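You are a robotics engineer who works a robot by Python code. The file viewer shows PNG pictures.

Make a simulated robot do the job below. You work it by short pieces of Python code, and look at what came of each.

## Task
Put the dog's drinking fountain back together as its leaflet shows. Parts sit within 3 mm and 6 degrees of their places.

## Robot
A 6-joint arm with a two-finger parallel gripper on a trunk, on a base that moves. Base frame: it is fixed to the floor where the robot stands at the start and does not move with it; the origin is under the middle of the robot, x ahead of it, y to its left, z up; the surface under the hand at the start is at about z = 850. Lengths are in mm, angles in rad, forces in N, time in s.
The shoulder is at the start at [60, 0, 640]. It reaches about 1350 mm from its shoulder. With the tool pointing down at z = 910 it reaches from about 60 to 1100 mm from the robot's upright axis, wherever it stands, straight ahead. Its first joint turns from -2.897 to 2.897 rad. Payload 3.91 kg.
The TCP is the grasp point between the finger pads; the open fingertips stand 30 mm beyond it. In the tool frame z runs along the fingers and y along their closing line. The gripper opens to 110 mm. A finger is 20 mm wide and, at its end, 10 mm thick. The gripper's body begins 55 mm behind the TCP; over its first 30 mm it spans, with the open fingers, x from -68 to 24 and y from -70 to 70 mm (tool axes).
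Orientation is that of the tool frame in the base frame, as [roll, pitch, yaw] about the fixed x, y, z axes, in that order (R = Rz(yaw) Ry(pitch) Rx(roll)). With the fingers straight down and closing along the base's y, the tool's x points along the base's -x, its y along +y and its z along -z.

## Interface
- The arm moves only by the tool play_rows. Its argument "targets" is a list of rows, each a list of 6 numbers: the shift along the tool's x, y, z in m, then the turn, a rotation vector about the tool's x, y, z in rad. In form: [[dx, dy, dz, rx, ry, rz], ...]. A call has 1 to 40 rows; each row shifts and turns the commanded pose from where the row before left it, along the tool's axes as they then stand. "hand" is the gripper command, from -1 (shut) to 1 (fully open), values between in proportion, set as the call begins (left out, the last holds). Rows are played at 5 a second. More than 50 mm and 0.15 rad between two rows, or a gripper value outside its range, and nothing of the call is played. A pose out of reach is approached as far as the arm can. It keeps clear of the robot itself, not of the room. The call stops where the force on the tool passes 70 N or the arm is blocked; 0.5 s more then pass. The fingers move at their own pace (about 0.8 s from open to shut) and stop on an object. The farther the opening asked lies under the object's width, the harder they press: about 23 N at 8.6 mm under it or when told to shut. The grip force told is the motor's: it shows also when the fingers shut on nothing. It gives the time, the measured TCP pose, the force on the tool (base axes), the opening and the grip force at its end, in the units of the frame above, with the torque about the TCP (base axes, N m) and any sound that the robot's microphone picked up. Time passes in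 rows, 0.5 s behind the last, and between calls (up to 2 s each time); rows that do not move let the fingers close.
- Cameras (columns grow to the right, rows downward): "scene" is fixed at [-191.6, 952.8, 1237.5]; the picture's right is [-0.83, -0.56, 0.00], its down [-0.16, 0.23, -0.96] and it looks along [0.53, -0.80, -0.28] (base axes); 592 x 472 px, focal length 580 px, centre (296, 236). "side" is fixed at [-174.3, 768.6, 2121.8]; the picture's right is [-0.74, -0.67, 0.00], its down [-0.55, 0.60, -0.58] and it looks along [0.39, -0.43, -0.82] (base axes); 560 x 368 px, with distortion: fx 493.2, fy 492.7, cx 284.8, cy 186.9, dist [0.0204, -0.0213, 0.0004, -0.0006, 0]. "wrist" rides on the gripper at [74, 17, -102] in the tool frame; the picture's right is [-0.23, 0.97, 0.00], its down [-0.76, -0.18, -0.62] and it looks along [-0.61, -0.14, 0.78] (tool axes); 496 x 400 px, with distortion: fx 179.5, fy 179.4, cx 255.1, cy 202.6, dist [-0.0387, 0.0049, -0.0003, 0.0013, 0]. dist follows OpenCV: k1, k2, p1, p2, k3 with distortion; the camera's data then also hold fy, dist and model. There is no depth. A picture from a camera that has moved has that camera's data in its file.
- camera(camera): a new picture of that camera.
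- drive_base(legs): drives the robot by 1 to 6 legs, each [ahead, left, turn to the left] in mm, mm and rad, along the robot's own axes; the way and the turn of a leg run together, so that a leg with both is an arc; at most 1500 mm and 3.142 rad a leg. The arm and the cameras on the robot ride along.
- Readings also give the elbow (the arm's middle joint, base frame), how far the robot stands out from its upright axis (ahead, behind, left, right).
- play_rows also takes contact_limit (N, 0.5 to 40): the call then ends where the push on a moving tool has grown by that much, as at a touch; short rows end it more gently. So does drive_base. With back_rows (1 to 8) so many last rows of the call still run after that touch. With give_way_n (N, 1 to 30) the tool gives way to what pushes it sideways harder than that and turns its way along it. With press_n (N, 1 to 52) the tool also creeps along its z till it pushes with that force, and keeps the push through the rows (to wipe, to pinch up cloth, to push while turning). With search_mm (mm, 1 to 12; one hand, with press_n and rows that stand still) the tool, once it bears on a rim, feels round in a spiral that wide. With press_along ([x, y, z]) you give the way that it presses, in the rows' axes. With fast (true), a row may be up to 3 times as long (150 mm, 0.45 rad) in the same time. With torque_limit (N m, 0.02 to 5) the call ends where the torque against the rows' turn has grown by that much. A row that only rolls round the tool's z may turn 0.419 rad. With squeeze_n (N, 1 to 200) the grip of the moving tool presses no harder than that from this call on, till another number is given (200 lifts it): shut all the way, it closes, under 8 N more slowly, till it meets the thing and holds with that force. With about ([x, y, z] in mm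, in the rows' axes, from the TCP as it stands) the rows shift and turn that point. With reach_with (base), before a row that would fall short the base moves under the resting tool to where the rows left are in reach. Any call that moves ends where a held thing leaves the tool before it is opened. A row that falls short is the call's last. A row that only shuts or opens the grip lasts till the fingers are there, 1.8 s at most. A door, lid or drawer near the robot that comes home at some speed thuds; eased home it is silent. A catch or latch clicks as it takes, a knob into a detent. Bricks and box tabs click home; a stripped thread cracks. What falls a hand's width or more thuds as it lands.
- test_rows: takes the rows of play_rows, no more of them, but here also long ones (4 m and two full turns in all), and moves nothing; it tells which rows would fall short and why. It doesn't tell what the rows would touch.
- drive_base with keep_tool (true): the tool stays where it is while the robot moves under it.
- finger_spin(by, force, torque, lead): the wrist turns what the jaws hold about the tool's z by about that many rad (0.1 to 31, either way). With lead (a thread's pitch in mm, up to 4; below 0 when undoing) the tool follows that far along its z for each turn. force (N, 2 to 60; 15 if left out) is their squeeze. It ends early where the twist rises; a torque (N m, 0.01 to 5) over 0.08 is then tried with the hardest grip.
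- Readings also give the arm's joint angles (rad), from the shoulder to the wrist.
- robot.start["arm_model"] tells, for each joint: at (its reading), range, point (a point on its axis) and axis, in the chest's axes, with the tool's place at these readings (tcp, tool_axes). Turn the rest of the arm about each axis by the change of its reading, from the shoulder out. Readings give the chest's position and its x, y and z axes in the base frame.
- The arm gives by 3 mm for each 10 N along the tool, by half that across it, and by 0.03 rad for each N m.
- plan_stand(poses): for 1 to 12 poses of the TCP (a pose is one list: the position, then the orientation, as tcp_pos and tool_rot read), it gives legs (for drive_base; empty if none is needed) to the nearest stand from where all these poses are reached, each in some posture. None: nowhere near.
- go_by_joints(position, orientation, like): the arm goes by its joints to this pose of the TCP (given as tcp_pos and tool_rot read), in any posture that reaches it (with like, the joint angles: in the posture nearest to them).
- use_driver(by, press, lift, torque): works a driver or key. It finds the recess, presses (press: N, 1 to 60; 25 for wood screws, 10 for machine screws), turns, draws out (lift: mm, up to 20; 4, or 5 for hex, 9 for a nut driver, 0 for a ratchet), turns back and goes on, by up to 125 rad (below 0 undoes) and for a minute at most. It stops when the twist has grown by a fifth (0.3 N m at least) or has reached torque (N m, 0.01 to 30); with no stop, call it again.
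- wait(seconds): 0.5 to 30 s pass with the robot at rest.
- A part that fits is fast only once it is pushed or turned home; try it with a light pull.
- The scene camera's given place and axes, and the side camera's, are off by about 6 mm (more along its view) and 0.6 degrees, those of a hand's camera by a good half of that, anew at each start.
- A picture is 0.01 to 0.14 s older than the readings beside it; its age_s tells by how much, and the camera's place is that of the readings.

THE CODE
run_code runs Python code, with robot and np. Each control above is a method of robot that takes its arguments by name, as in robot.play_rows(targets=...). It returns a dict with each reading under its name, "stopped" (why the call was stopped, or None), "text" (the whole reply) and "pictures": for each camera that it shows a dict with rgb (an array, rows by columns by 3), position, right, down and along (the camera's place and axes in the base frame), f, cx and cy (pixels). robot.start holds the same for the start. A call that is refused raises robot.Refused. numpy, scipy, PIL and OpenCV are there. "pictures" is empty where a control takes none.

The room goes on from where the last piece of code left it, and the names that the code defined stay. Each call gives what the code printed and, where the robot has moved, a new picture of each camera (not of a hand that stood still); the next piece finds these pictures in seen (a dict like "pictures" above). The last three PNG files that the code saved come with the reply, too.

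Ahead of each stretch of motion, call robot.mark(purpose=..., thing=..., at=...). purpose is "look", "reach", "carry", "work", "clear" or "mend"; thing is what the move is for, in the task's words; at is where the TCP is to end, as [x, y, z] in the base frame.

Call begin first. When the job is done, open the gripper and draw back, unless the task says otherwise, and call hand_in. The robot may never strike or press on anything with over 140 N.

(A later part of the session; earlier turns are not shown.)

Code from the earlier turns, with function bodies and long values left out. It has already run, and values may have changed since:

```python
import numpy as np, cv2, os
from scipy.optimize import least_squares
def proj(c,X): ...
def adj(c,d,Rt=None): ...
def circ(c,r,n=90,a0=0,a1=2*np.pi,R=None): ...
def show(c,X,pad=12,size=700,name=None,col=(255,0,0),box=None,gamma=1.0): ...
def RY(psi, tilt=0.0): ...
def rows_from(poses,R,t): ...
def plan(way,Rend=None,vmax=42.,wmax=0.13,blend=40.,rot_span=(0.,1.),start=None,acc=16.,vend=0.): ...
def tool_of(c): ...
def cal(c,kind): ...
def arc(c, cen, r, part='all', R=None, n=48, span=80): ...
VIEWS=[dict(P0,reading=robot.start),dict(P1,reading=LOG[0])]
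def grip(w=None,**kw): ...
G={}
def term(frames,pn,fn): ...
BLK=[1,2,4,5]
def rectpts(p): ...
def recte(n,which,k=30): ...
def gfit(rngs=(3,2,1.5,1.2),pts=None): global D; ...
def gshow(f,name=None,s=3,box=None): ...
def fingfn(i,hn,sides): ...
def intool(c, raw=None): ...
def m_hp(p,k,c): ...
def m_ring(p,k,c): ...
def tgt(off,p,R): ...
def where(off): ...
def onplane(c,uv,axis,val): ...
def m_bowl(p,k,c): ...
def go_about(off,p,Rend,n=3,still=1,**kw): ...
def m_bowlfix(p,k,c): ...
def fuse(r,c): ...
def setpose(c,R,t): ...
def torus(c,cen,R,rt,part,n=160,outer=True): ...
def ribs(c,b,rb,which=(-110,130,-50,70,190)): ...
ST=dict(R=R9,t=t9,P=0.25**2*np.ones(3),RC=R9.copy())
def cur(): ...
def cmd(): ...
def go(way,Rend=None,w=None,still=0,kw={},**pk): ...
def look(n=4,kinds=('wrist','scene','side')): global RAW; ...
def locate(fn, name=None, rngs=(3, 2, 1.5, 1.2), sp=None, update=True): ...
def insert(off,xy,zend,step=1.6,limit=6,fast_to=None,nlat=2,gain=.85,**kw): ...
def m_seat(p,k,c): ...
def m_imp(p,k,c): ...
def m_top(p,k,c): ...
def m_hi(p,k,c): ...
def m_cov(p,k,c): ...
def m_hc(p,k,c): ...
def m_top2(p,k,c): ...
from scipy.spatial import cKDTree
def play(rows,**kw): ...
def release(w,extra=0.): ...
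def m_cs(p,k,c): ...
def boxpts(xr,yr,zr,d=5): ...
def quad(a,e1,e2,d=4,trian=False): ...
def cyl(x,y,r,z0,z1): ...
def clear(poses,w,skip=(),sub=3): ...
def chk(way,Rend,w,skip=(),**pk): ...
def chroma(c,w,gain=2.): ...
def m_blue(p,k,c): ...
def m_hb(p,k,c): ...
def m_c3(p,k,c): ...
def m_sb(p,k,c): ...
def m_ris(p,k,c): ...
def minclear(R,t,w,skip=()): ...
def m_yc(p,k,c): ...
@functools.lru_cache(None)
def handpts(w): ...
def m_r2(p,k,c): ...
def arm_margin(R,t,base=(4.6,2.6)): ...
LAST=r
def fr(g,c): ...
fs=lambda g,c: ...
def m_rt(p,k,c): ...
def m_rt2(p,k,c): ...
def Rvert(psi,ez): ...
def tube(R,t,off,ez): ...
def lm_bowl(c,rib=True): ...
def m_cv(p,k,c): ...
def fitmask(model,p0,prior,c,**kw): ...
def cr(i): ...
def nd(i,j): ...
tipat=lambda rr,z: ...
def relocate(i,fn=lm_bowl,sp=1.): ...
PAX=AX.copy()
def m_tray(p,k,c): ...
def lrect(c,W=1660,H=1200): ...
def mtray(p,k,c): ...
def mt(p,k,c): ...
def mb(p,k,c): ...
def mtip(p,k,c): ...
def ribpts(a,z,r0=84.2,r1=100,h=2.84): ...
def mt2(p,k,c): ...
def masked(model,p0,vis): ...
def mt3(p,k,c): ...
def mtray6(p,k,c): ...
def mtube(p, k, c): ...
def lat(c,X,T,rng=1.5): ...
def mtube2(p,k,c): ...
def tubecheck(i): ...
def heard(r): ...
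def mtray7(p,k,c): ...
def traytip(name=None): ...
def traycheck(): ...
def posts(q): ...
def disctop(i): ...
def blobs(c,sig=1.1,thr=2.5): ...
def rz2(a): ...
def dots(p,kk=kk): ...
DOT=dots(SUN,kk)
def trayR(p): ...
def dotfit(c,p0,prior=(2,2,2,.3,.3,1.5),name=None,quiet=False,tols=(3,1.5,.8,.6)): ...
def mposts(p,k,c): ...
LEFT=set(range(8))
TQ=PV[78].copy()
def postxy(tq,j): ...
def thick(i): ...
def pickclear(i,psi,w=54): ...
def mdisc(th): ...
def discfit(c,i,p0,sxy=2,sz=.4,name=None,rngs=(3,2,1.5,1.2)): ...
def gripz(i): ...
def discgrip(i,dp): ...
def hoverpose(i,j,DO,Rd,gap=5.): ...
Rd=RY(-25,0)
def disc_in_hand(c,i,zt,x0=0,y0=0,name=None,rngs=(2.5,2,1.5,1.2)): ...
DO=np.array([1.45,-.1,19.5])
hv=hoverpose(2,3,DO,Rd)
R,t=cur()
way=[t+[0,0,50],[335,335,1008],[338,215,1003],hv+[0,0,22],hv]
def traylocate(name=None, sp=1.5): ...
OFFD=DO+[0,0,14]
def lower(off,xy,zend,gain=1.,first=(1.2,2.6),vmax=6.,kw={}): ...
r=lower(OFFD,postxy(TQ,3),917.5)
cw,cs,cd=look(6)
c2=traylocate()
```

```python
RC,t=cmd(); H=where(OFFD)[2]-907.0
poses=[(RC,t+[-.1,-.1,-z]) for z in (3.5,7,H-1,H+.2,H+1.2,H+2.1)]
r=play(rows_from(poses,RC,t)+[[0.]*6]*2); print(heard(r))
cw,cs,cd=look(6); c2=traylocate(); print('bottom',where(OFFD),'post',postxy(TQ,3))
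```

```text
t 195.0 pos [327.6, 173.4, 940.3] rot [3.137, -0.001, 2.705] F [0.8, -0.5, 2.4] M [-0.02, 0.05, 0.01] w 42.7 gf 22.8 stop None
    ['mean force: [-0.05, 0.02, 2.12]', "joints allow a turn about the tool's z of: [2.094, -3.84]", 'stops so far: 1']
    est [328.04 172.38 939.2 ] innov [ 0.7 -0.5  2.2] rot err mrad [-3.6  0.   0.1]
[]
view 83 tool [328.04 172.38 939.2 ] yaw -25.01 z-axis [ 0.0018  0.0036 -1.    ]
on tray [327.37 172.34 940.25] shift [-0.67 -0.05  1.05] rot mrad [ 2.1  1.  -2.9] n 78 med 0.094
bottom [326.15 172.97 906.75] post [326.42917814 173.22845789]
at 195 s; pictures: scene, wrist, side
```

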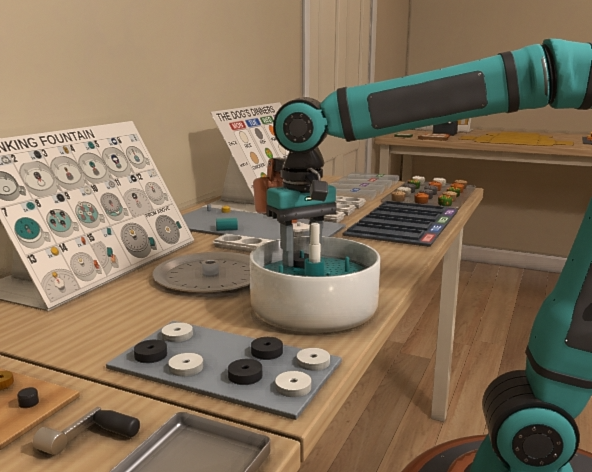

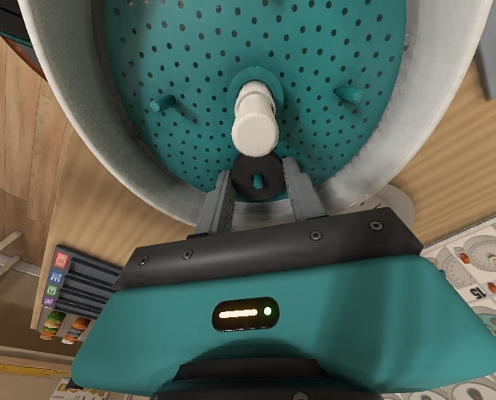

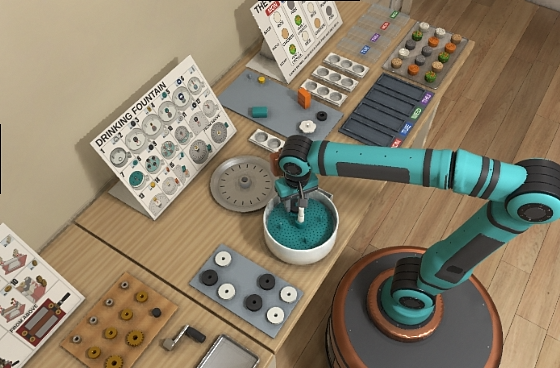

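```python
RC,t=cmd()
r=play(rows_from([(RC,t+[0,0,-z]) for z in (.9,1.8)],RC,t)+[[0.]*6]*2); print(heard(r))
```

```text
t 195.9 pos [328.0, 173.4, 940.2] rot [-3.141, -0.003, 2.704] F [-2.1, -0.1, 8.4] M [-0.09, 0.16, 0.0] w 42.7 gf 23.0 stop None
    ['mean force: [-2.45, -0.51, 8.07]', "joints allow a turn about the tool's z of: [2.094, -3.84]", 'stops so far: 1']
    est [327.76 172.37 938.8 ] innov [1.2 0.1 1.1] rot err mrad [-0.1  2.9  0.8]
    loaded: z 939.54
[]
at 196 s; pictures: scene, wrist, side
```

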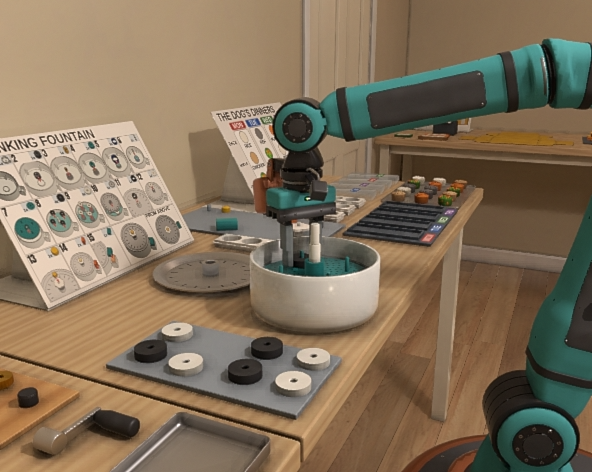

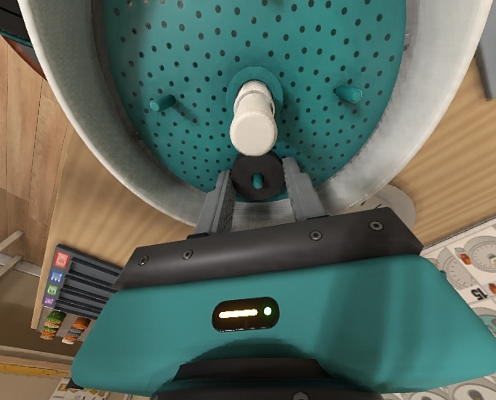

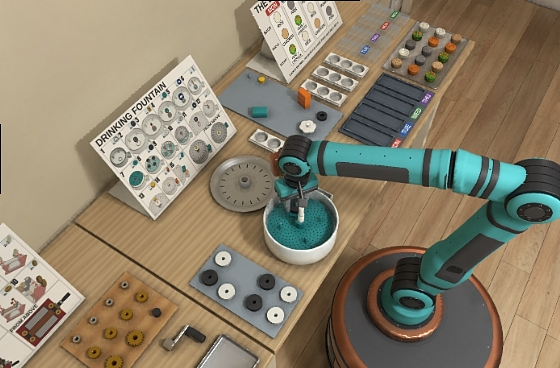

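```python
def to_disc(i,psi,via,w=54):
    d=np.array(G['disc%d'%i][:2]); RC,t=cmd()
    way=[np.r_[t[:2],992]]+[np.array(v,float) for v in via]+[np.r_[d,950],np.r_[d,gripz(i)+.5]]
    kw=dict(rot_span=(.15,.85),acc=14,blend=30)
    poses=plan(way,RY(psi,0),start=cmd(),**kw); cl=clear(poses,w,('sleeve',)); tr=robot.test_rows(targets=rows_from(poses,*cmd()))['text']
    print(len(poses),tr[:60],cl,'gap to neighbours',round(pickclear(i,psi),1))
    assert 'every row is in reach' in tr and all(v[0]>=9 for v in cl.values())
    robot.mark(purpose='reach',thing=('black' if i in BLK else 'white')+' filter disc',at=[float(d[0]),float(d[1]),gripz(i)])
    r=go(way,RY(psi,0),w=w,**kw); print(heard(r))
    cw,cs,cd=look(4); R,t=cur(); zt=t[2]-disctop(i); o=R.T@(np.r_[d,disctop(i)]-t)
    a,b=disc_in_hand(cw,i,zt,o[0],o[1],rngs=(4,3,2,1.5,1.2)); print('z',round(zt,2)); return a,b,zt
def letgo(thing,w=54):
    robot.mark(purpose='clear',thing=thing,at=[float(x) for x in ST['t']]); r=grip(w); print(heard(r)); return r
letgo('black filter disc')
cw,cs,cd=look(4); c2=locate(lambda c:lm_bowl(c,rib=False),sp=1.); tq=dotfit(c2,TQ)
a,b,zt=to_disc(1,55,[[345,330,1003]])
```

```text
t 196.9 pos [327.7, 173.6, 940.2] rot [-3.141, -0.003, 2.704] F [0.1, 0.2, 0.0] M [-0.02, 0.0, 0.0] w 53.8 gf 0.1 stop None
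    ['mean force: [-0.23, 0.12, 0.1]', "joints allow a turn about the tool's z of: [2.094, -3.84]", 'stops so far: 1']
    est [328.13 172.55 939.51] innov [ 0.5  0.3 -0. ] rot err mrad [0.8 3.5 0.8]
[]
view 84 tool [328.13 172.55 939.51] yaw -25.05 z-axis [-0.0028  0.0014 -1.    ]
located [327.76 172.96 940.43] shift [-0.37  0.41  0.93] n 99 med 0.07
dots [279.8, 207.26, 904.12, -0.07, -0.05, 54.37] sd [0.03, 0.04, 0.09, 0.09, 0.14, 0.04] n 83 rms 0.101
18 every row is in reach {'bowl': (14, 'fing', [328, 173, 947]), 'tube': (27, 'body', [328, 173, 947])} gap to neighbours 9.3
t 200.9 pos [369.8, 482.4, 887.4] rot [3.139, 0.001, -2.182] F [-0.1, 0.3, 0.0] M [-0.01, 0.02, -0.01] w 53.5 gf 0.1 stop None
    ["joints allow a turn about the tool's z of: [2.967, -2.793]", 'stops so far: 1']
    est [368.55 482.54 887.56] innov [-0.1  0.6 -3.8] rot err mrad [-3.  -2.4  0.8]
[]
view 85 tool [368.55 482.54 887.56] yaw 54.96 z-axis [-0.0011  0.0037 -1.    ]
in hand: outline [ 0.02 -0.06 21.76] hole [ 0.18 -0.02  5.33]
z 17.66
at 201 s; pictures: scene, wrist, side
```

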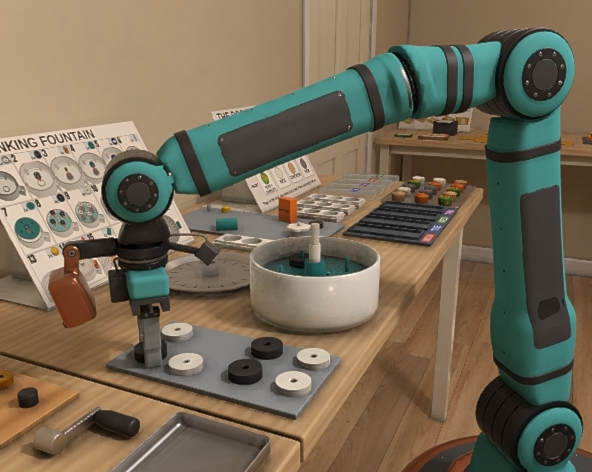

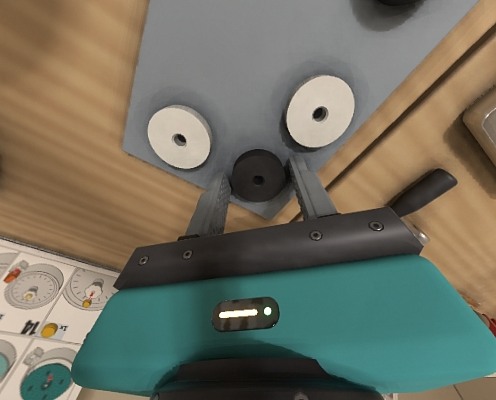

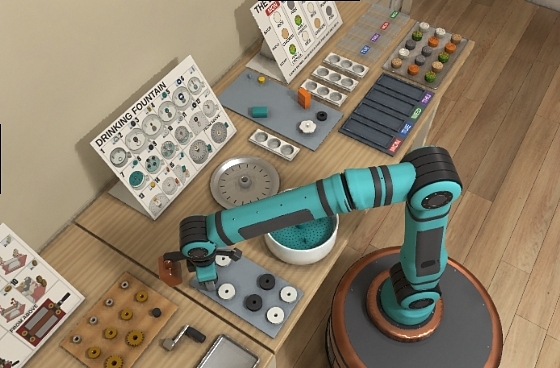

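```python
TQ=np.r_[tq[:2],904.03,0,0,54.32]
def take(i,a,zt):
    if abs(a[1])>1.5:
        RC,t=cmd(); r=play(rows_from([(RC,t+RC@[0,a[1],0])],RC,t)+[[0.]*6]*2,hand=-1.)
    else: r=grip()
    cw,cs,cd=look(6); R,t=cur(); z2=t[2]-disctop(i)-.1
    a,b=disc_in_hand(cw,i,z2,a[0],0)
    LEFT.discard(i); DO=np.array([.7*a[0]+.3*b[0],.7*a[1]*.5,z2]); print('DO',np.round(DO,2),'w',r['gripper_width']); return DO
def carry(i,j,DO,psi,via):
    Rd=RY(psi,0); hv=tgt(DO+[0,0,thick(i)],np.r_[postxy(TQ,j),937.5],Rd); RC,t=cmd()
    way=[t+[0,0,50]]+[np.array(v,float) for v in via]+[hv+[0,0,24],hv]; kw=dict(rot_span=(.1,.75),acc=14,blend=30)
    poses=plan(way,Rd,start=cmd(),**kw); cl=clear(poses,44,('sleeve',)); tr=robot.test_rows(targets=rows_from(poses,*cmd()))['text']
    print(len(poses),tr[:60],cl)
    assert 'every row is in reach' in tr and all(v[0]>=13 for v in cl.values())
    robot.mark(purpose='carry',thing=('black' if i in BLK else 'white')+' filter disc',at=[float(hv[0]),float(hv[1]),float((907 if i in BLK else 921)+thick(i)+DO[2])])
    r=go(way,Rd,**kw); print(heard(r))
    cw,cs,cd=look(6); c2=traylocate(); a,b=disc_in_hand(c2,i,DO[2],DO[0],name='a.png')
    print('bottom',where(DO+[0,0,thick(i)]),'post',np.round(postxy(TQ,j),2)); return a,b
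DO=take(1,a,zt)
a,b=carry(1,0,DO,60,[[335,345,1005]])
```

```text
t 202.2 pos [369.9, 481.9, 887.5] rot [3.139, -0.001, -2.182] F [-0.3, -1.9, 1.5] M [0.01, -0.04, -0.02] w 42.6 gf 23.0 stop None
    ['mean force: [0.02, -0.28, 1.27]', "joints allow a turn about the tool's z of: [2.967, -2.793]", 'stops so far: 1']
    est [368.81 482.24 887.61] innov [ 0.5 -0.6  0.1] rot err mrad [-1.5  1.2  1.2]
view 86 tool [368.81 482.24 887.61] yaw 54.94 z-axis [-0.0015  0.002  -1.    ]
in hand: outline [ 0.08 -0.11 21.8 ] hole [ 0.21 -0.09  5.32]
DO [ 0.12 -0.04 17.61] w 42.6
10 every row is in reach {'bowl': (22, 'fing', [315, 260, 984]), 'tube': (39, 'body', [314, 254, 969])}
t 204.6 pos [313.5, 252.6, 970.2] rot [-3.141, 0.003, -2.093] F [0.0, 0.8, -1.1] M [0.02, -0.03, -0.04] w 42.6 gf 22.5 stop None
    ["joints allow a turn about the tool's z of: [3.316, -2.443]", 'stops so far: 1']
    est [313.3  252.85 970.01] innov [-0.5 -1.7  1. ] rot err mrad [-0.4 -2.9 -1.5]
[]
view 87 tool [313.3  252.85 970.01] yaw 60.09 z-axis [ 0.0011  0.0028 -1.    ]
on tray [313.92 252.35 969.62] shift [ 0.62 -0.5  -0.39] rot mrad [ 1.2  0.6 -2.5] n 111 med 0.062
in hand: outline [ 0.16 -0.17 21.72] hole [ 0.28 -0.09  5.4 ]
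bottom [313.93 252.37 938.01] post [313.71 254.31]
at 205 s; pictures: scene, wrist, side, a.png
```

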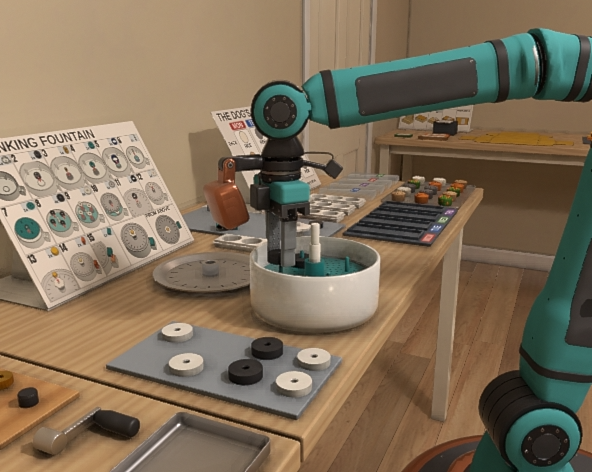

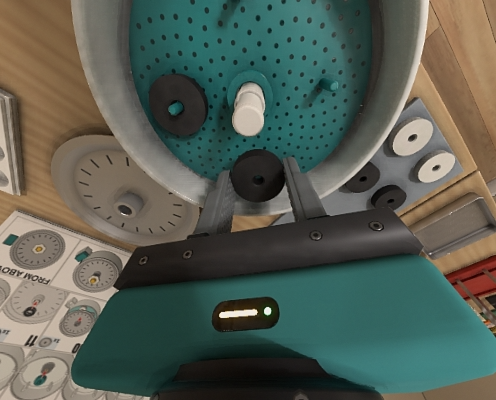

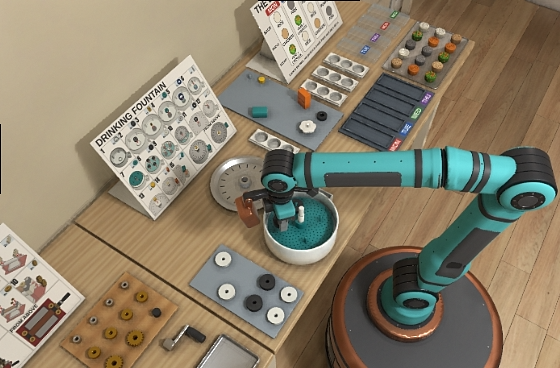

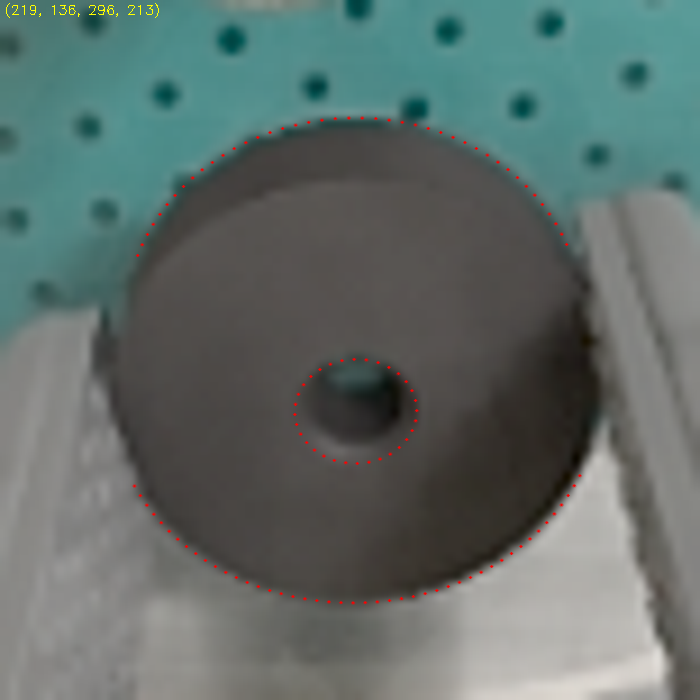

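```python
def seat(i,j,DO):
    off=DO+[0,0,thick(i)]; zb=907. if i in BLK else 921.; P=postxy(TQ,j)
    for k in range(3):
        e=np.linalg.norm(where(off)[:2]-P)
        if e<(1.1 if k==0 else .8): break
        RC,t=cmd(); p=where(off); d=np.r_[P-p[:2],min(0,933.2-p[2])]
        r=play(rows_from([(RC,t+d*[.8,.8,.4]),(RC,t+d)],RC,t)); look(6); traylocate(); print('  now',where(off),np.round(P,2))
    H=where(off)[2]
    r=lower(off,P,zb+.5,first=(1.2,2.6) if H>935 else (.5,),vmax=6.)
    assert not heard(r)
    look(6); traylocate(); e=where(off); print('seated',e,'post',np.round(P,2),'F',r['ft_force']); return e
def after():
    global TQ
    cw,cs,cd=look(4); c2=locate(lambda c:lm_bowl(c,rib=False),sp=1.); tq=dotfit(c2,TQ); TQ[:2]=(TQ[:2]+tq[:2])/2; TQ[5]=(TQ[5]+tq[5])/2; print('tray-axis',np.round(tq[:2]-PAX[:2],2))
e=seat(1,0,DO)
assert abs(e[2]-907)<2
letgo('black filter disc'); after()
```

```text
t 205.6 pos [313.0, 256.3, 964.7] rot [-3.141, 0.003, -2.093] F [-0.7, 0.4, -0.3] M [-0.03, 0.01, 0.0] w 42.6 gf 23.0 stop None
    ["joints allow a turn about the tool's z of: [3.316, -2.443]", 'stops so far: 1']
    est [313.28 254.96 964.9 ] innov [-1.2  2.   0.3] rot err mrad [-0.7 -4.  -1.3]
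view 88 tool [313.28 254.96 964.9 ] yaw 60.08 z-axis [ 0.0015  0.0041 -1.    ]
on tray [314.23 255.2  965.32] shift [0.95 0.24 0.42] rot mrad [ 0.2 -0.6 -2.8] n 104 med 0.077
  now [314.2  255.26 933.72] [313.71 254.31]
t 206.3 pos [312.5, 254.3, 963.2] rot [3.14, 0.003, -2.093] F [-0.5, -0.6, -0.9] M [-0.01, -0.02, 0.0] w 42.6 gf 23.0 stop None
    ["joints allow a turn about the tool's z of: [3.316, -2.443]", 'stops so far: 1']
    est [313.31 254.27 964.44] innov [-1.4  0.1 -1.1] rot err mrad [-2.3 -3.8 -0.7]
view 89 tool [313.31 254.27 964.44] yaw 60.05 z-axis [ 0.      0.0047 -1.    ]
on tray [313.99 253.83 963.83] shift [ 0.68 -0.44 -0.61] rot mrad [ 3.3 -0.3 -2. ] n 100 med 0.066
  now [314.   253.96 932.22] [313.71 254.31]
lateral [-0.29  0.35] down 24.7
t 207.9 pos [312.7, 254.4, 939.4] rot [-3.141, 0.003, -2.093] F [0.6, 0.8, 0.2] M [-0.02, 0.0, 0.02] w 42.6 gf 22.9 stop None
    ["joints allow a turn about the tool's z of: [3.316, -2.443]", 'stops so far: 1']
    est [313.28 254.47 938.93] innov [-1.   0.7 -0.4] rot err mrad [-0.4 -3.2 -1.7]
[]
view 90 tool [313.28 254.47 938.93] yaw 60.11 z-axis [ 0.0014  0.0032 -1.    ]
on tray [313.44 254.59 938.96] shift [0.16 0.13 0.03] rot mrad [ 4.  -0.3 -4.5] n 62 med 0.087
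seated [313.47 254.73 907.36] post [313.71 254.31] F [0.6, 0.8, 0.2]
t 208.4 pos [312.9, 254.2, 939.5] rot [3.14, 0.003, -2.093] F [-0.2, -0.5, 0.3] M [0.02, 0.01, -0.05] w 53.7 gf 0.1 stop None
    ['mean force: [0.29, 0.16, 0.01]', "joints allow a turn about the tool's z of: [3.316, -2.443]", 'stops so far: 1']
    est [313.39 254.6  938.95] innov [-0.6  0.1 -0.2] rot err mrad [-1.8 -2.8 -1.8]
[]
view 91 tool [313.39 254.6  938.95] yaw 60.01 z-axis [ 0.0009  0.0059 -1.    ]
located [313.4  254.37 939.48] shift [ 0.   -0.23  0.53] n 100 med 0.08
dots [279.71, 207.21, 903.98, 0.26, -0.39, 54.36] sd [0.05, 0.05, 0.16, 0.2, 0.15, 0.04] n 64 rms 0.115
tray-axis [ 0.25 -0.29]
at 208 s; pictures: scene, wrist, side
```

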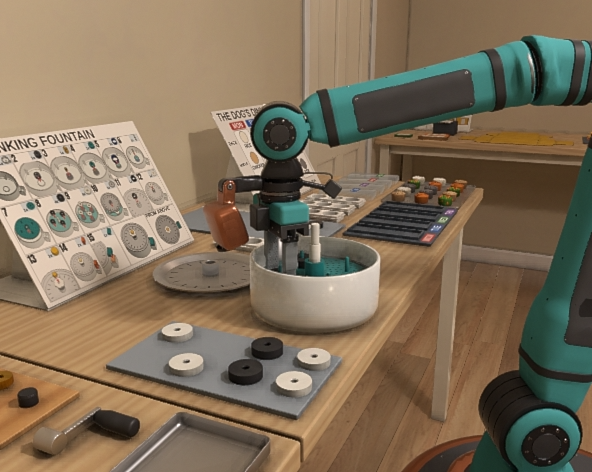

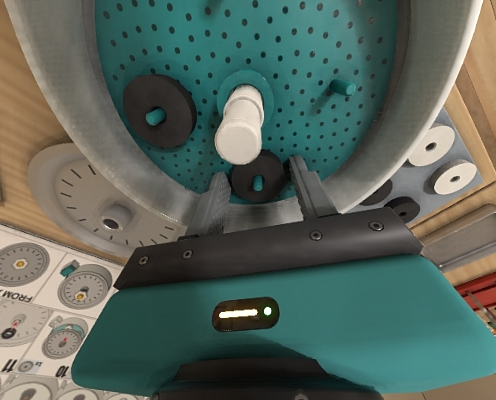

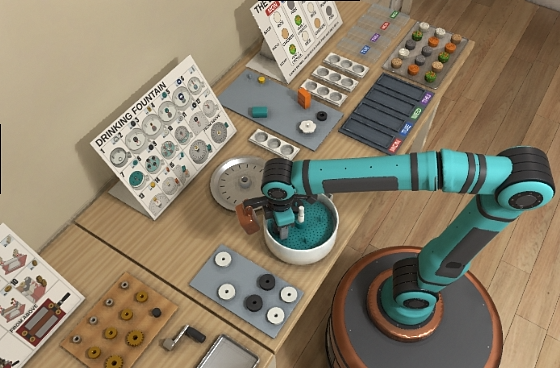

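```python
def seat(i,j,DO):
    off=DO+[0,0,thick(i)]; zb=907. if i in BLK else 921.; P=postxy(TQ,j)
    for k in range(3):
        e=np.linalg.norm(where(off)[:2]-P)
        if e<(1.1 if k==0 else .9): break
        RC,t=cmd(); p=where(off); d=np.r_[(P-p[:2])*.72,min(0,933.4-p[2])]
        r=play(rows_from([(RC,t+d*[.8,.8,.4]),(RC,t+d)],RC,t)); look(6); traylocate(); print('  now',where(off),np.round(P,2))
    H=where(off)[2]
    r=lower(off,P,zb+.5,gain=.7,first=(1.2,2.6) if H>935 else (.7,),vmax=6.)
    assert not heard(r)
    look(6); traylocate(); e=where(off); print('seated',e,'post',np.round(P,2),'F',r['ft_force']); return e
a,b,zt=to_disc(5,100,[[285,345,1003]])
assert abs(a[0])<4 and abs(a[1])<4 and 21.3<a[2]<22.3
DO=take(5,a,zt)
a,b=carry(5,1,DO,135,[[230,330,1005]])
```

```text
11 every row is in reach {'bowl': (18, 'fing', [313, 254, 948]), 'tube': (27, 'body', [313, 254, 948])} gap to neighbours 8.0
t 211.2 pos [227.6, 453.6, 889.3] rot [3.14, 0.0, -1.398] F [-0.3, -0.2, 0.0] M [0.04, -0.02, -0.02] w 53.7 gf 0.1 stop None
    ["joints allow a turn about the tool's z of: [3.665, -2.269]", 'stops so far: 1']
    est [226.92 453.18 889.86] innov [-1.5  1.  -1.4] rot err mrad [-1.6 -1.   1.7]
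[]
view 92 tool [226.92 453.18 889.86] yaw 99.9 z-axis [-0.0018  0.0007 -1.    ]
in hand: outline [ 1.44  1.2  21.67] hole [1.94 1.73 4.75]
z 19.96
t 212.1 pos [228.3, 453.2, 891.3] rot [3.138, -0.002, -1.398] F [1.0, -0.4, 0.3] M [0.01, -0.02, -0.02] w 42.4 gf 22.7 stop None
    ['mean force: [-0.09, -0.08, 0.58]', "joints allow a turn about the tool's z of: [3.665, -2.269]", 'stops so far: 1']
    est [227.49 453.63 890.13] innov [1.2 0.9 0.6] rot err mrad [-3.3  0.4  1. ]
view 93 tool [227.49 453.63 890.13] yaw 99.92 z-axis [-0.0026 -0.0001 -1.    ]
in hand: outline [ 0.75 -0.08 21.73] hole [0.9  0.23 5.18]
DO [ 0.8  -0.03 20.13] w 42.4
10 every row is in reach {'bowl': (21, 'fing', [232, 242, 972]), 'tube': (41, 'body', [232, 242, 972])}
t 215.4 pos [233.5, 241.3, 973.1] rot [-3.139, 0.0, -0.787] F [0.1, 1.4, -1.0] M [0.01, -0.03, -0.02] w 42.4 gf 23.3 stop None
    ["joints allow a turn about the tool's z of: [4.538, -1.396]", 'stops so far: 1']
    est [232.   240.69 973.11] innov [-0.1 -1.1  1.6] rot err mrad [ 3.6 -0.6  2.2]
[]
view 94 tool [232.   240.69 973.11] yaw 134.87 z-axis [ 0.0021  0.003  -1.    ]
on tray [233.88 240.94 972.98] shift [ 1.88  0.25 -0.13] rot mrad [ 2.7  1.  -2.4] n 97 med 0.084
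in hand: outline [ 0.64 -0.11 21.84] hole [0.75 0.25 4.9 ]
bottom [234.46 240.56 938.85] post [232.69 241.13]
at 215 s; pictures: scene, wrist, side, a.png
```

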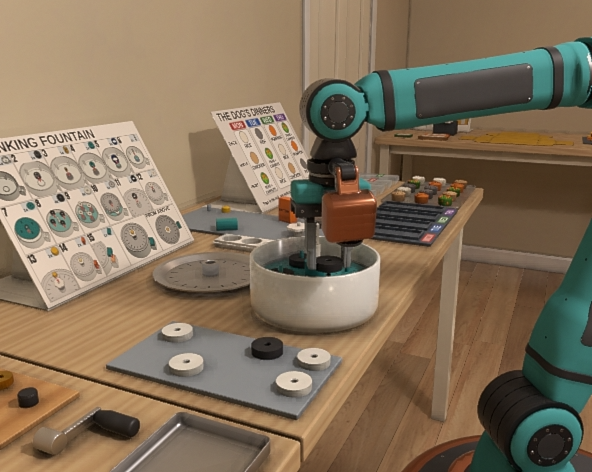

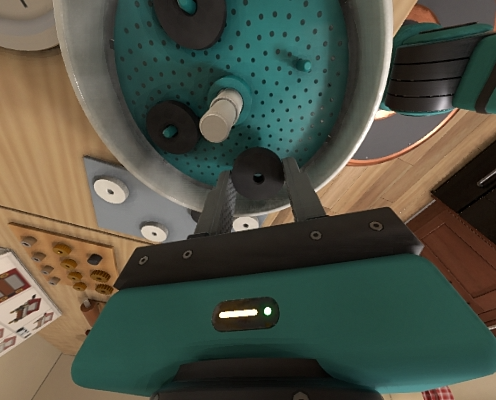

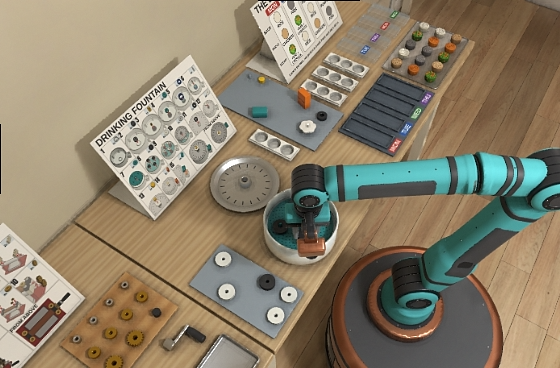

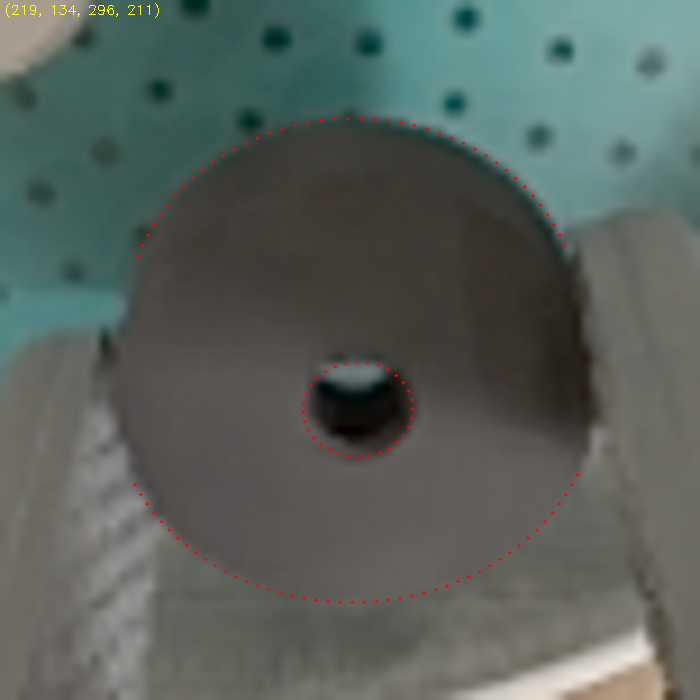

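```python
e=seat(5,1,DO)
assert abs(e[2]-907)<2
letgo('black filter disc'); after()
a,b,zt=to_disc(4,150,[[236,330,1003]])
assert abs(a[0])<4 and abs(a[1])<4 and 21.3<a[2]<22.3
DO=take(4,a,zt)
Rd=RY(196,0); hv=tgt(DO+[0,0,14],np.r_[postxy(TQ,2),937.5],Rd); RC,t=cmd()
way=[t+[0,0,50],[222,315,1008],[205,195,1003],hv+[0,0,24],hv]
chk(way,Rd,44,skip=('sleeve',),rot_span=(.1,.75),acc=14,blend=30)
print(LAST['text'])
for psi in (185,190,196,200,205,210): print(psi,minclear(RY(psi,0),np.r_[postxy(TQ,2),940.],53,skip=('sleeve',)))
```

```text
t 216.2 pos [231.2, 241.3, 966.2] rot [-3.139, 0.0, -0.787] F [0.1, -0.3, -0.2] M [0.02, 0.0, 0.03] w 42.4 gf 23.0 stop None
    ["joints allow a turn about the tool's z of: [4.538, -1.396]", 'stops so far: 1']
    est [231.8  241.38 967.12] innov [-2.4  0.1 -1.2] rot err mrad [ 2.1 -1.2  2.2]
view 95 tool [231.8  241.38 967.12] yaw 134.86 z-axis [ 0.0009  0.0026 -1.    ]
on tray [232.38 241.47 966.93] shift [ 0.58  0.1  -0.18] rot mrad [-0.1  0.9 -2.4] n 87 med 0.088
  now [232.97 241.   932.8 ] [232.69 241.13]
lateral [-0.2   0.09] down 25.3
t 217.6 pos [231.0, 241.7, 942.8] rot [-3.138, 0.0, -0.787] F [-0.5, 0.4, 0.2] M [0.0, -0.02, -0.01] w 42.4 gf 23.0 stop None
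    ["joints allow a turn about the tool's z of: [4.538, -1.396]", 'stops so far: 1']
    est [231.56 241.4  941.98] innov [-1.5 -0.4  0.8] rot err mrad [ 3.  -0.4  1.8]
[]
view 96 tool [231.56 241.4  941.98] yaw 134.88 z-axis [ 0.0021  0.0027 -1.    ]
on tray [232.39 241.96 941.86] shift [ 0.83  0.56 -0.12] rot mrad [ 1.6 -0.8 -0.4] n 57 med 0.113
seated [232.98 241.54 907.73] post [232.69 241.13] F [-0.5, 0.4, 0.2]
t 218.2 pos [230.8, 241.5, 942.5] rot [-3.139, 0.0, -0.787] F [-0.1, 0.6, -0.4] M [0.01, -0.01, 0.04] w 54.3 gf 0.2 stop None
    ['mean force: [0.25, -0.13, 0.22]', "joints allow a turn about the tool's z of: [4.538, -1.396]", 'stops so far: 1']
    est [232.23 241.88 941.88] innov [-1.9 -1.   0.3] rot err mrad [ 2.1 -0.6  1.8]
[]
view 97 tool [232.23 241.88 941.88] yaw 134.89 z-axis [ 0.0009  0.0029 -1.    ]
located [232.29 241.92 942.05] shift [0.06 0.04 0.17] n 92 med 0.09
dots [280.0, 207.33, 904.74, -0.07, -0.06, 54.37] sd [0.03, 0.03, 0.07, 0.09, 0.07, 0.02] n 66 rms 0.126
tray-axis [ 0.53 -0.18]
9 every row is in reach {'bowl': (17, 'fing', [232, 242, 951]), 'tube': (28, 'body', [232, 242, 951])} gap to neighbours 21.5
t 221.4 pos [241.9, 384.7, 891.0] rot [3.14, 0.003, -0.523] F [0.5, 0.5, -0.5] M [0.0, 0.01, 0.03] w 54.3 gf 0.0 stop None
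    ["joints allow a turn about the tool's z of: [4.538, -1.222]", 'stops so far: 1']
    est [241.91 384.21 890.83] innov [-1.9 -1.5 -0.4] rot err mrad [-1.8 -3.6  0.4]
[]
view 98 tool [241.91 384.21 890.83] yaw 149.98 z-axis [-0.004   0.0003 -1.    ]
in hand: outline [-0.84  0.13 21.79] hole [-0.88  0.36  5.03]
z 20.93
t 222.3 pos [241.6, 384.7, 890.6] rot [3.14, 0.001, -0.523] F [1.2, 0.5, 0.3] M [0.02, -0.02, 0.01] w 42.4 gf 22.4 stop None
    ['mean force: [-0.02, -0.17, 0.46]', "joints allow a turn about the tool's z of: [4.538, -1.222]", 'stops so far: 1']
    est [241.67 384.15 890.63] innov [-0.5 -0.1 -0.4] rot err mrad [-0.9 -1.6  0.4]
view 99 tool [241.67 384.15 890.63] yaw 149.98 z-axis [-0.0031  0.0001 -1.    ]
in hand: outline [-1.41 -0.11 21.83] hole [-1.43  0.19  4.96]
DO [-1.42 -0.04 20.63] w 42.4
13 rows; every row is in reach {'bowl': (11, 'fing', [230, 342, 982]), 'tube': (26, 'fing', [247, 161, 972])}
time: 222.3
tcp_pos: [241.6, 384.7, 890.6]
tool_rot: [3.14, 0.001, -0.523]
ft_force: [1.2, 0.5, 0.3]
mean force: [-0.02, -0.17, 0.46]
moment: [0.02, -0.02, 0.01]
gripper_width: 42.4
gripper_force: 22.4
joint angles: [-0.942, -0.175, 0.0, 2.077, 0.0, 1.239, -1.676]
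elbow: [-71.4, -45.3, 1237.0]
joints allow a turn about the tool's z of: [4.538, -1.222]
robot x, y, heading: [-99.7, 1.0, 0.002]
stands out: [421.0, 305.0, 472.0, 305.0]
chest position: [-36.8, 1.5, 639.2]
chest axes: [[1.0, 0.0, -0.0016], [0.0, 1.0, -0.001], [0.0016, 0.001, 1.0]]
stops so far: 1
185 {'bowl': (3, 'fing'), 'tube': (5, 'body')}
190 {'bowl': (3, 'fing'), 'tube': (9, 'body')}
196 {'bowl': (5, 'fing'), 'tube': (13, 'body')}
200 {'bowl': (6, 'fing'), 'tube': (16, 'body')}
205 {'bowl': (7, 'fing'), 'tube': (18, 'body')}
210 {'bowl': (9, 'fing'), 'tube': (20, 'body')}
at 222 s; pictures: scene, wrist, side
```

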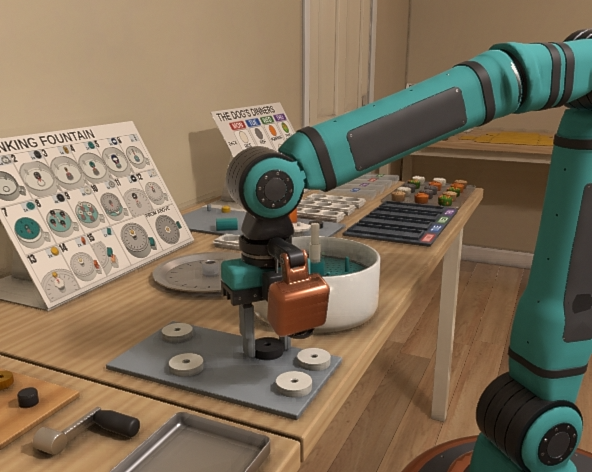

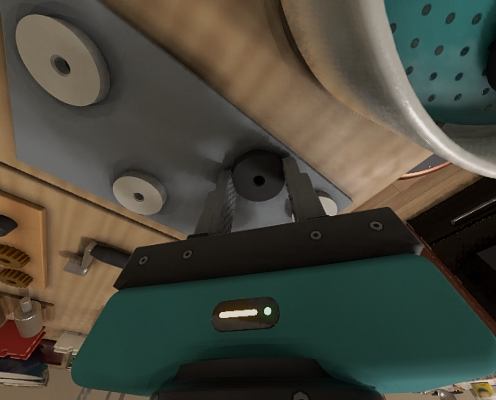

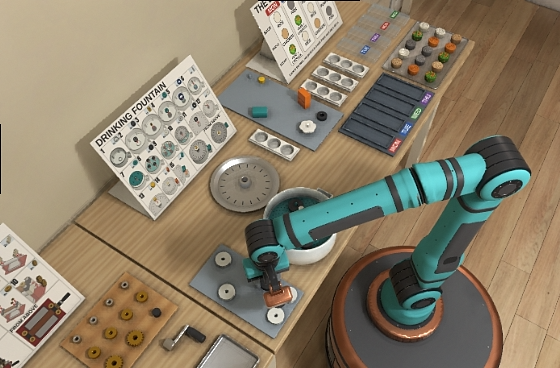

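```python
def carry(i,j,DO,psi,via,up0=50):
    Rd=RY(psi,0); hv=tgt(DO+[0,0,thick(i)],np.r_[postxy(TQ,j),937.5],Rd); RC,t=cmd()
    way=[t+[0,0,up0]]+[np.array(v,float) for v in via]+[hv+[0,0,24],hv]; kw=dict(rot_span=(.1,.75),acc=14,blend=30)
    poses=plan(way,Rd,start=cmd(),**kw); cl=clear(poses,44,('sleeve',)); tr=robot.test_rows(targets=rows_from(poses,*cmd()))['text']
    print(len(poses),tr[:60],cl)
    assert 'every row is in reach' in tr and all(v[0]>=13 for v in cl.values())
    robot.mark(purpose='carry',thing=('black' if i in BLK else 'white')+' filter disc',at=[float(hv[0]),float(hv[1]),float((907 if i in BLK else 921)+thick(i)+DO[2])])
    r=go(way,Rd,**kw); print(heard(r))
    cw,cs,cd=look(6); c2=traylocate('w.png'); a,b=disc_in_hand(c2,i,DO[2],DO[0],name='a.png')
    print('bottom',where(DO+[0,0,thick(i)]),'post',np.round(postxy(TQ,j),2)); return a,b
a,b=carry(4,2,DO,196,[[222,335,1012],[205,195,1003]],up0=70)
```

```text
13 every row is in reach {'bowl': (13, 'fing', [247, 161, 972]), 'tube': (26, 'fing', [247, 161, 972])}
t 226.2 pos [246.3, 161.8, 973.5] rot [3.141, -0.002, 0.281] F [0.2, 0.4, -0.8] M [0.0, -0.01, 0.0] w 42.4 gf 23.5 stop None
    ["joints allow a turn about the tool's z of: [5.76, 0.0]", 'stops so far: 1']
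    est [246.32 160.99 972.11] innov [-1.1  0.5 -0. ] rot err mrad [-0.1  3.  -0.8]
[]
view 100 tool [246.32 160.99 972.11] yaw -163.95 z-axis [ 0.0029  0.0008 -1.    ]
on tray [248.68 162.31 972.1 ] shift [ 2.36  1.33 -0.  ] rot mrad [ 1.7  1.3 -2.4] n 96 med 0.082
in hand: outline [-1.43 -0.14 21.78] hole [-1.27  0.19  4.97]
bottom [247.35 161.97 937.47] post [246.   160.21]
at 226 s; pictures: scene, wrist, side, w.png, a.png
```

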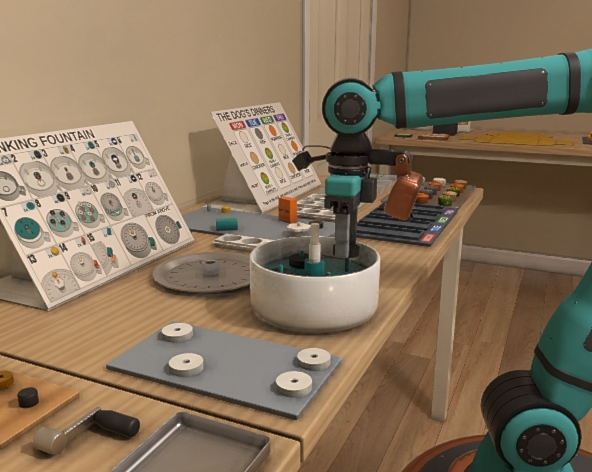

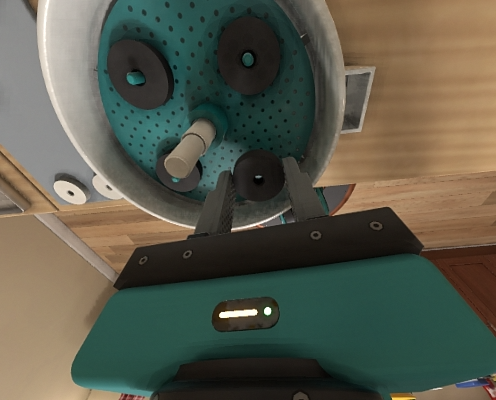

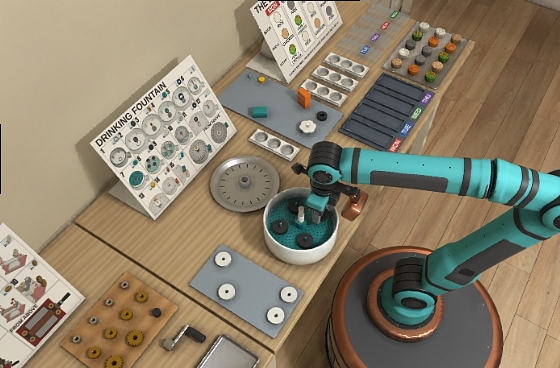

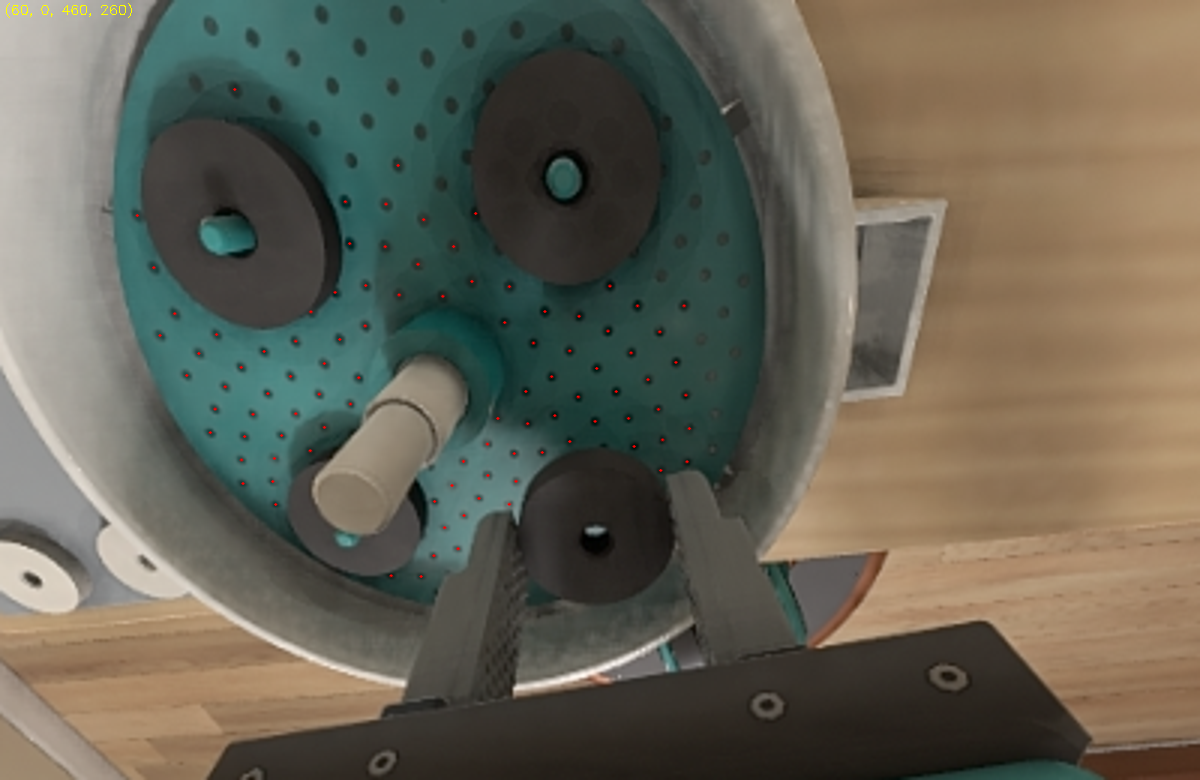

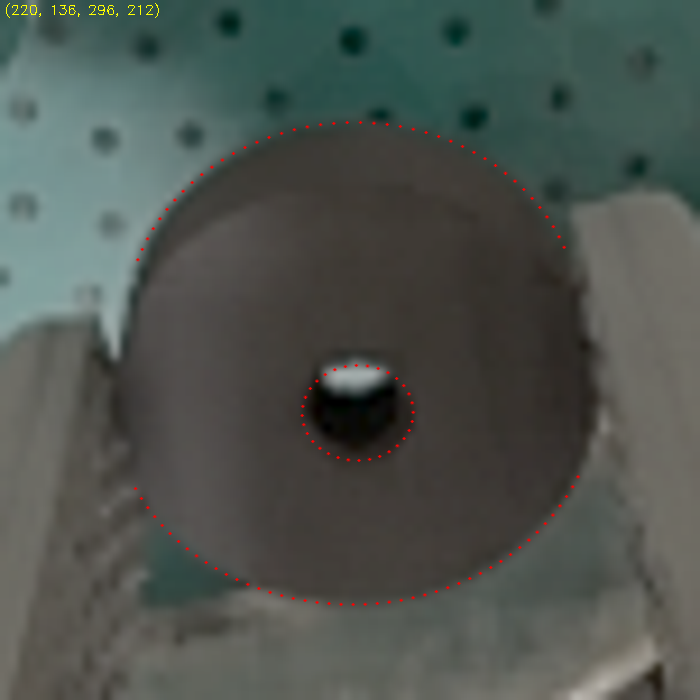

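```python
e=seat(4,2,DO)
assert abs(e[2]-907)<2
letgo('black filter disc',51); after()
def to_disc(i,psi,via,w=54,minc=9,span=(.15,.85)):
    d=np.array(G['disc%d'%i][:2]); RC,t=cmd()
    way=[np.r_[t[:2],996]]+[np.array(v,float) for v in via]+[np.r_[d,950],np.r_[d,gripz(i)+.7]]
    kw=dict(rot_span=span,acc=14,blend=30)
    poses=plan(way,RY(psi,0),start=cmd(),**kw); cl=clear(poses,w,('sleeve',)); tr=robot.test_rows(targets=rows_from(poses,*cmd()))['text']
    print(len(poses),tr[:60],cl,'gap to neighbours',round(pickclear(i,psi),1))
    assert 'every row is in reach' in tr and all(v[0]>=minc for v in cl.values())
    robot.mark(purpose='reach',thing=('black' if i in BLK else 'white')+' filter disc',at=[float(d[0]),float(d[1]),gripz(i)])
    r=go(way,RY(psi,0),w=w,**kw); print(heard(r))
    cw,cs,cd=look(4); R,t=cur(); zt=t[2]-disctop(i); o=R.T@(np.r_[d,disctop(i)]-t)
    a,b=disc_in_hand(cw,i,zt,o[0],o[1],rngs=(4,3,2,1.5,1.2),name='a.png'); print('z',round(zt,2)); return a,b,zt
a,b,zt=to_disc(6,165,[[207,200,1003],[190,310,1000]],w=53,minc=4)
```

```text
t 227.0 pos [247.1, 160.1, 968.6] rot [3.141, -0.002, 0.281] F [0.4, -0.4, -0.3] M [0.03, 0.0, 0.03] w 42.4 gf 23.5 stop None
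    ["joints allow a turn about the tool's z of: [5.76, 0.0]", 'stops so far: 1']
    est [247.37 160.39 968.2 ] innov [-1.  -2.   0.5] rot err mrad [-0.4  1.1 -0.8]
view 101 tool [247.37 160.39 968.2 ] yaw -163.95 z-axis [ 0.0014 -0.     -1.    ]
on tray [249.09 160.92 968.39] shift [1.72 0.53 0.19] rot mrad [-0.4  0.7 -2.6] n 82 med 0.076
  now [247.78 160.53 933.75] [246.   160.21]
t 227.6 pos [245.2, 160.6, 966.9] rot [3.141, -0.002, 0.281] F [-0.3, 1.1, 0.2] M [0.0, 0.03, -0.01] w 42.4 gf 22.8 stop None
    ["joints allow a turn about the tool's z of: [5.76, 0.0]", 'stops so far: 1']
    est [246.9  160.53 967.78] innov [-2.9 -0.5 -0.8] rot err mrad [ 0.3  1.6 -0.3]
view 102 tool [246.9  160.53 967.78] yaw -163.98 z-axis [ 0.0018  0.0008 -1.    ]
on tray [247.5  160.69 967.71] shift [ 0.6   0.16 -0.08] rot mrad [-0.8 -2.3 -2.9] n 84 med 0.081
  now [246.23 160.25 933.07] [246.   160.21]
lateral [-0.16 -0.03] down 25.6
t 228.9 pos [244.9, 160.3, 942.6] rot [3.141, -0.002, 0.281] F [0.4, 0.2, -0.4] M [0.0, -0.02, 0.01] w 42.4 gf 23.1 stop None
    ["joints allow a turn about the tool's z of: [5.76, 0.0]", 'stops so far: 1']
    est [246.29 160.06 942.38] innov [-2.5 -1.4  0.6] rot err mrad [-0.   1.8 -0.7]
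[]
view 103 tool [246.29 160.06 942.38] yaw -163.95 z-axis [ 0.002   0.0005 -1.    ]
on tray [247.11 160.56 943.16] shift [0.82 0.5  0.78] rot mrad [ 0.   1.  -2.5] n 66 med 0.091
seated [245.81 160.2  908.53] post [246.   160.21] F [0.4, 0.2, -0.4]
t 229.6 pos [246.8, 160.1, 942.4] rot [-3.14, -0.002, 0.281] F [0.5, 0.2, 0.2] M [0.0, -0.03, -0.03] w 51.3 gf 0.1 stop None
    ['mean force: [0.11, -0.41, 0.06]', "joints allow a turn about the tool's z of: [5.76, 0.0]", 'stops so far: 1']
    est [247.01 160.44 943.1 ] innov [-1.2 -1.4 -0.8] rot err mrad [ 1.2  1.4 -0.7]
[]
view 104 tool [247.01 160.44 943.1 ] yaw -164.03 z-axis [ 0.0017  0.0007 -1.    ]
located [247.   160.99 942.46] shift [-0.01  0.54 -0.64] n 82 med 0.07
dots [279.55, 207.67, 904.01, 0.09, -0.14, 54.37] sd [0.05, 0.04, 0.14, 0.09, 0.11, 0.04] n 63 rms 0.094
tray-axis [0.09 0.16]
11 every row is in reach {'bowl': (10, 'fing', [247, 161, 960]), 'tube': (17, 'body', [247, 161, 952])} gap to neighbours 8.9
t 232.3 pos [174.2, 373.9, 889.4] rot [-3.14, -0.003, -0.262] F [0.2, -0.5, 0.7] M [0.01, 0.0, -0.01] w 52.9 gf 0.1 stop None
    ["joints allow a turn about the tool's z of: [4.712, -1.047]", 'stops so far: 1']
    est [173.39 372.69 889.46] innov [-2.3 -0.7 -1. ] rot err mrad [1.  2.3 1.6]
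[]
view 105 tool [173.39 372.69 889.46] yaw 164.91 z-axis [ 0.0025  0.0004 -1.    ]
in hand: outline [-0.51  0.43 21.72] hole [-0.46  0.67  4.92]
z 22.46
at 232 s; pictures: scene, wrist, side, a.png
```

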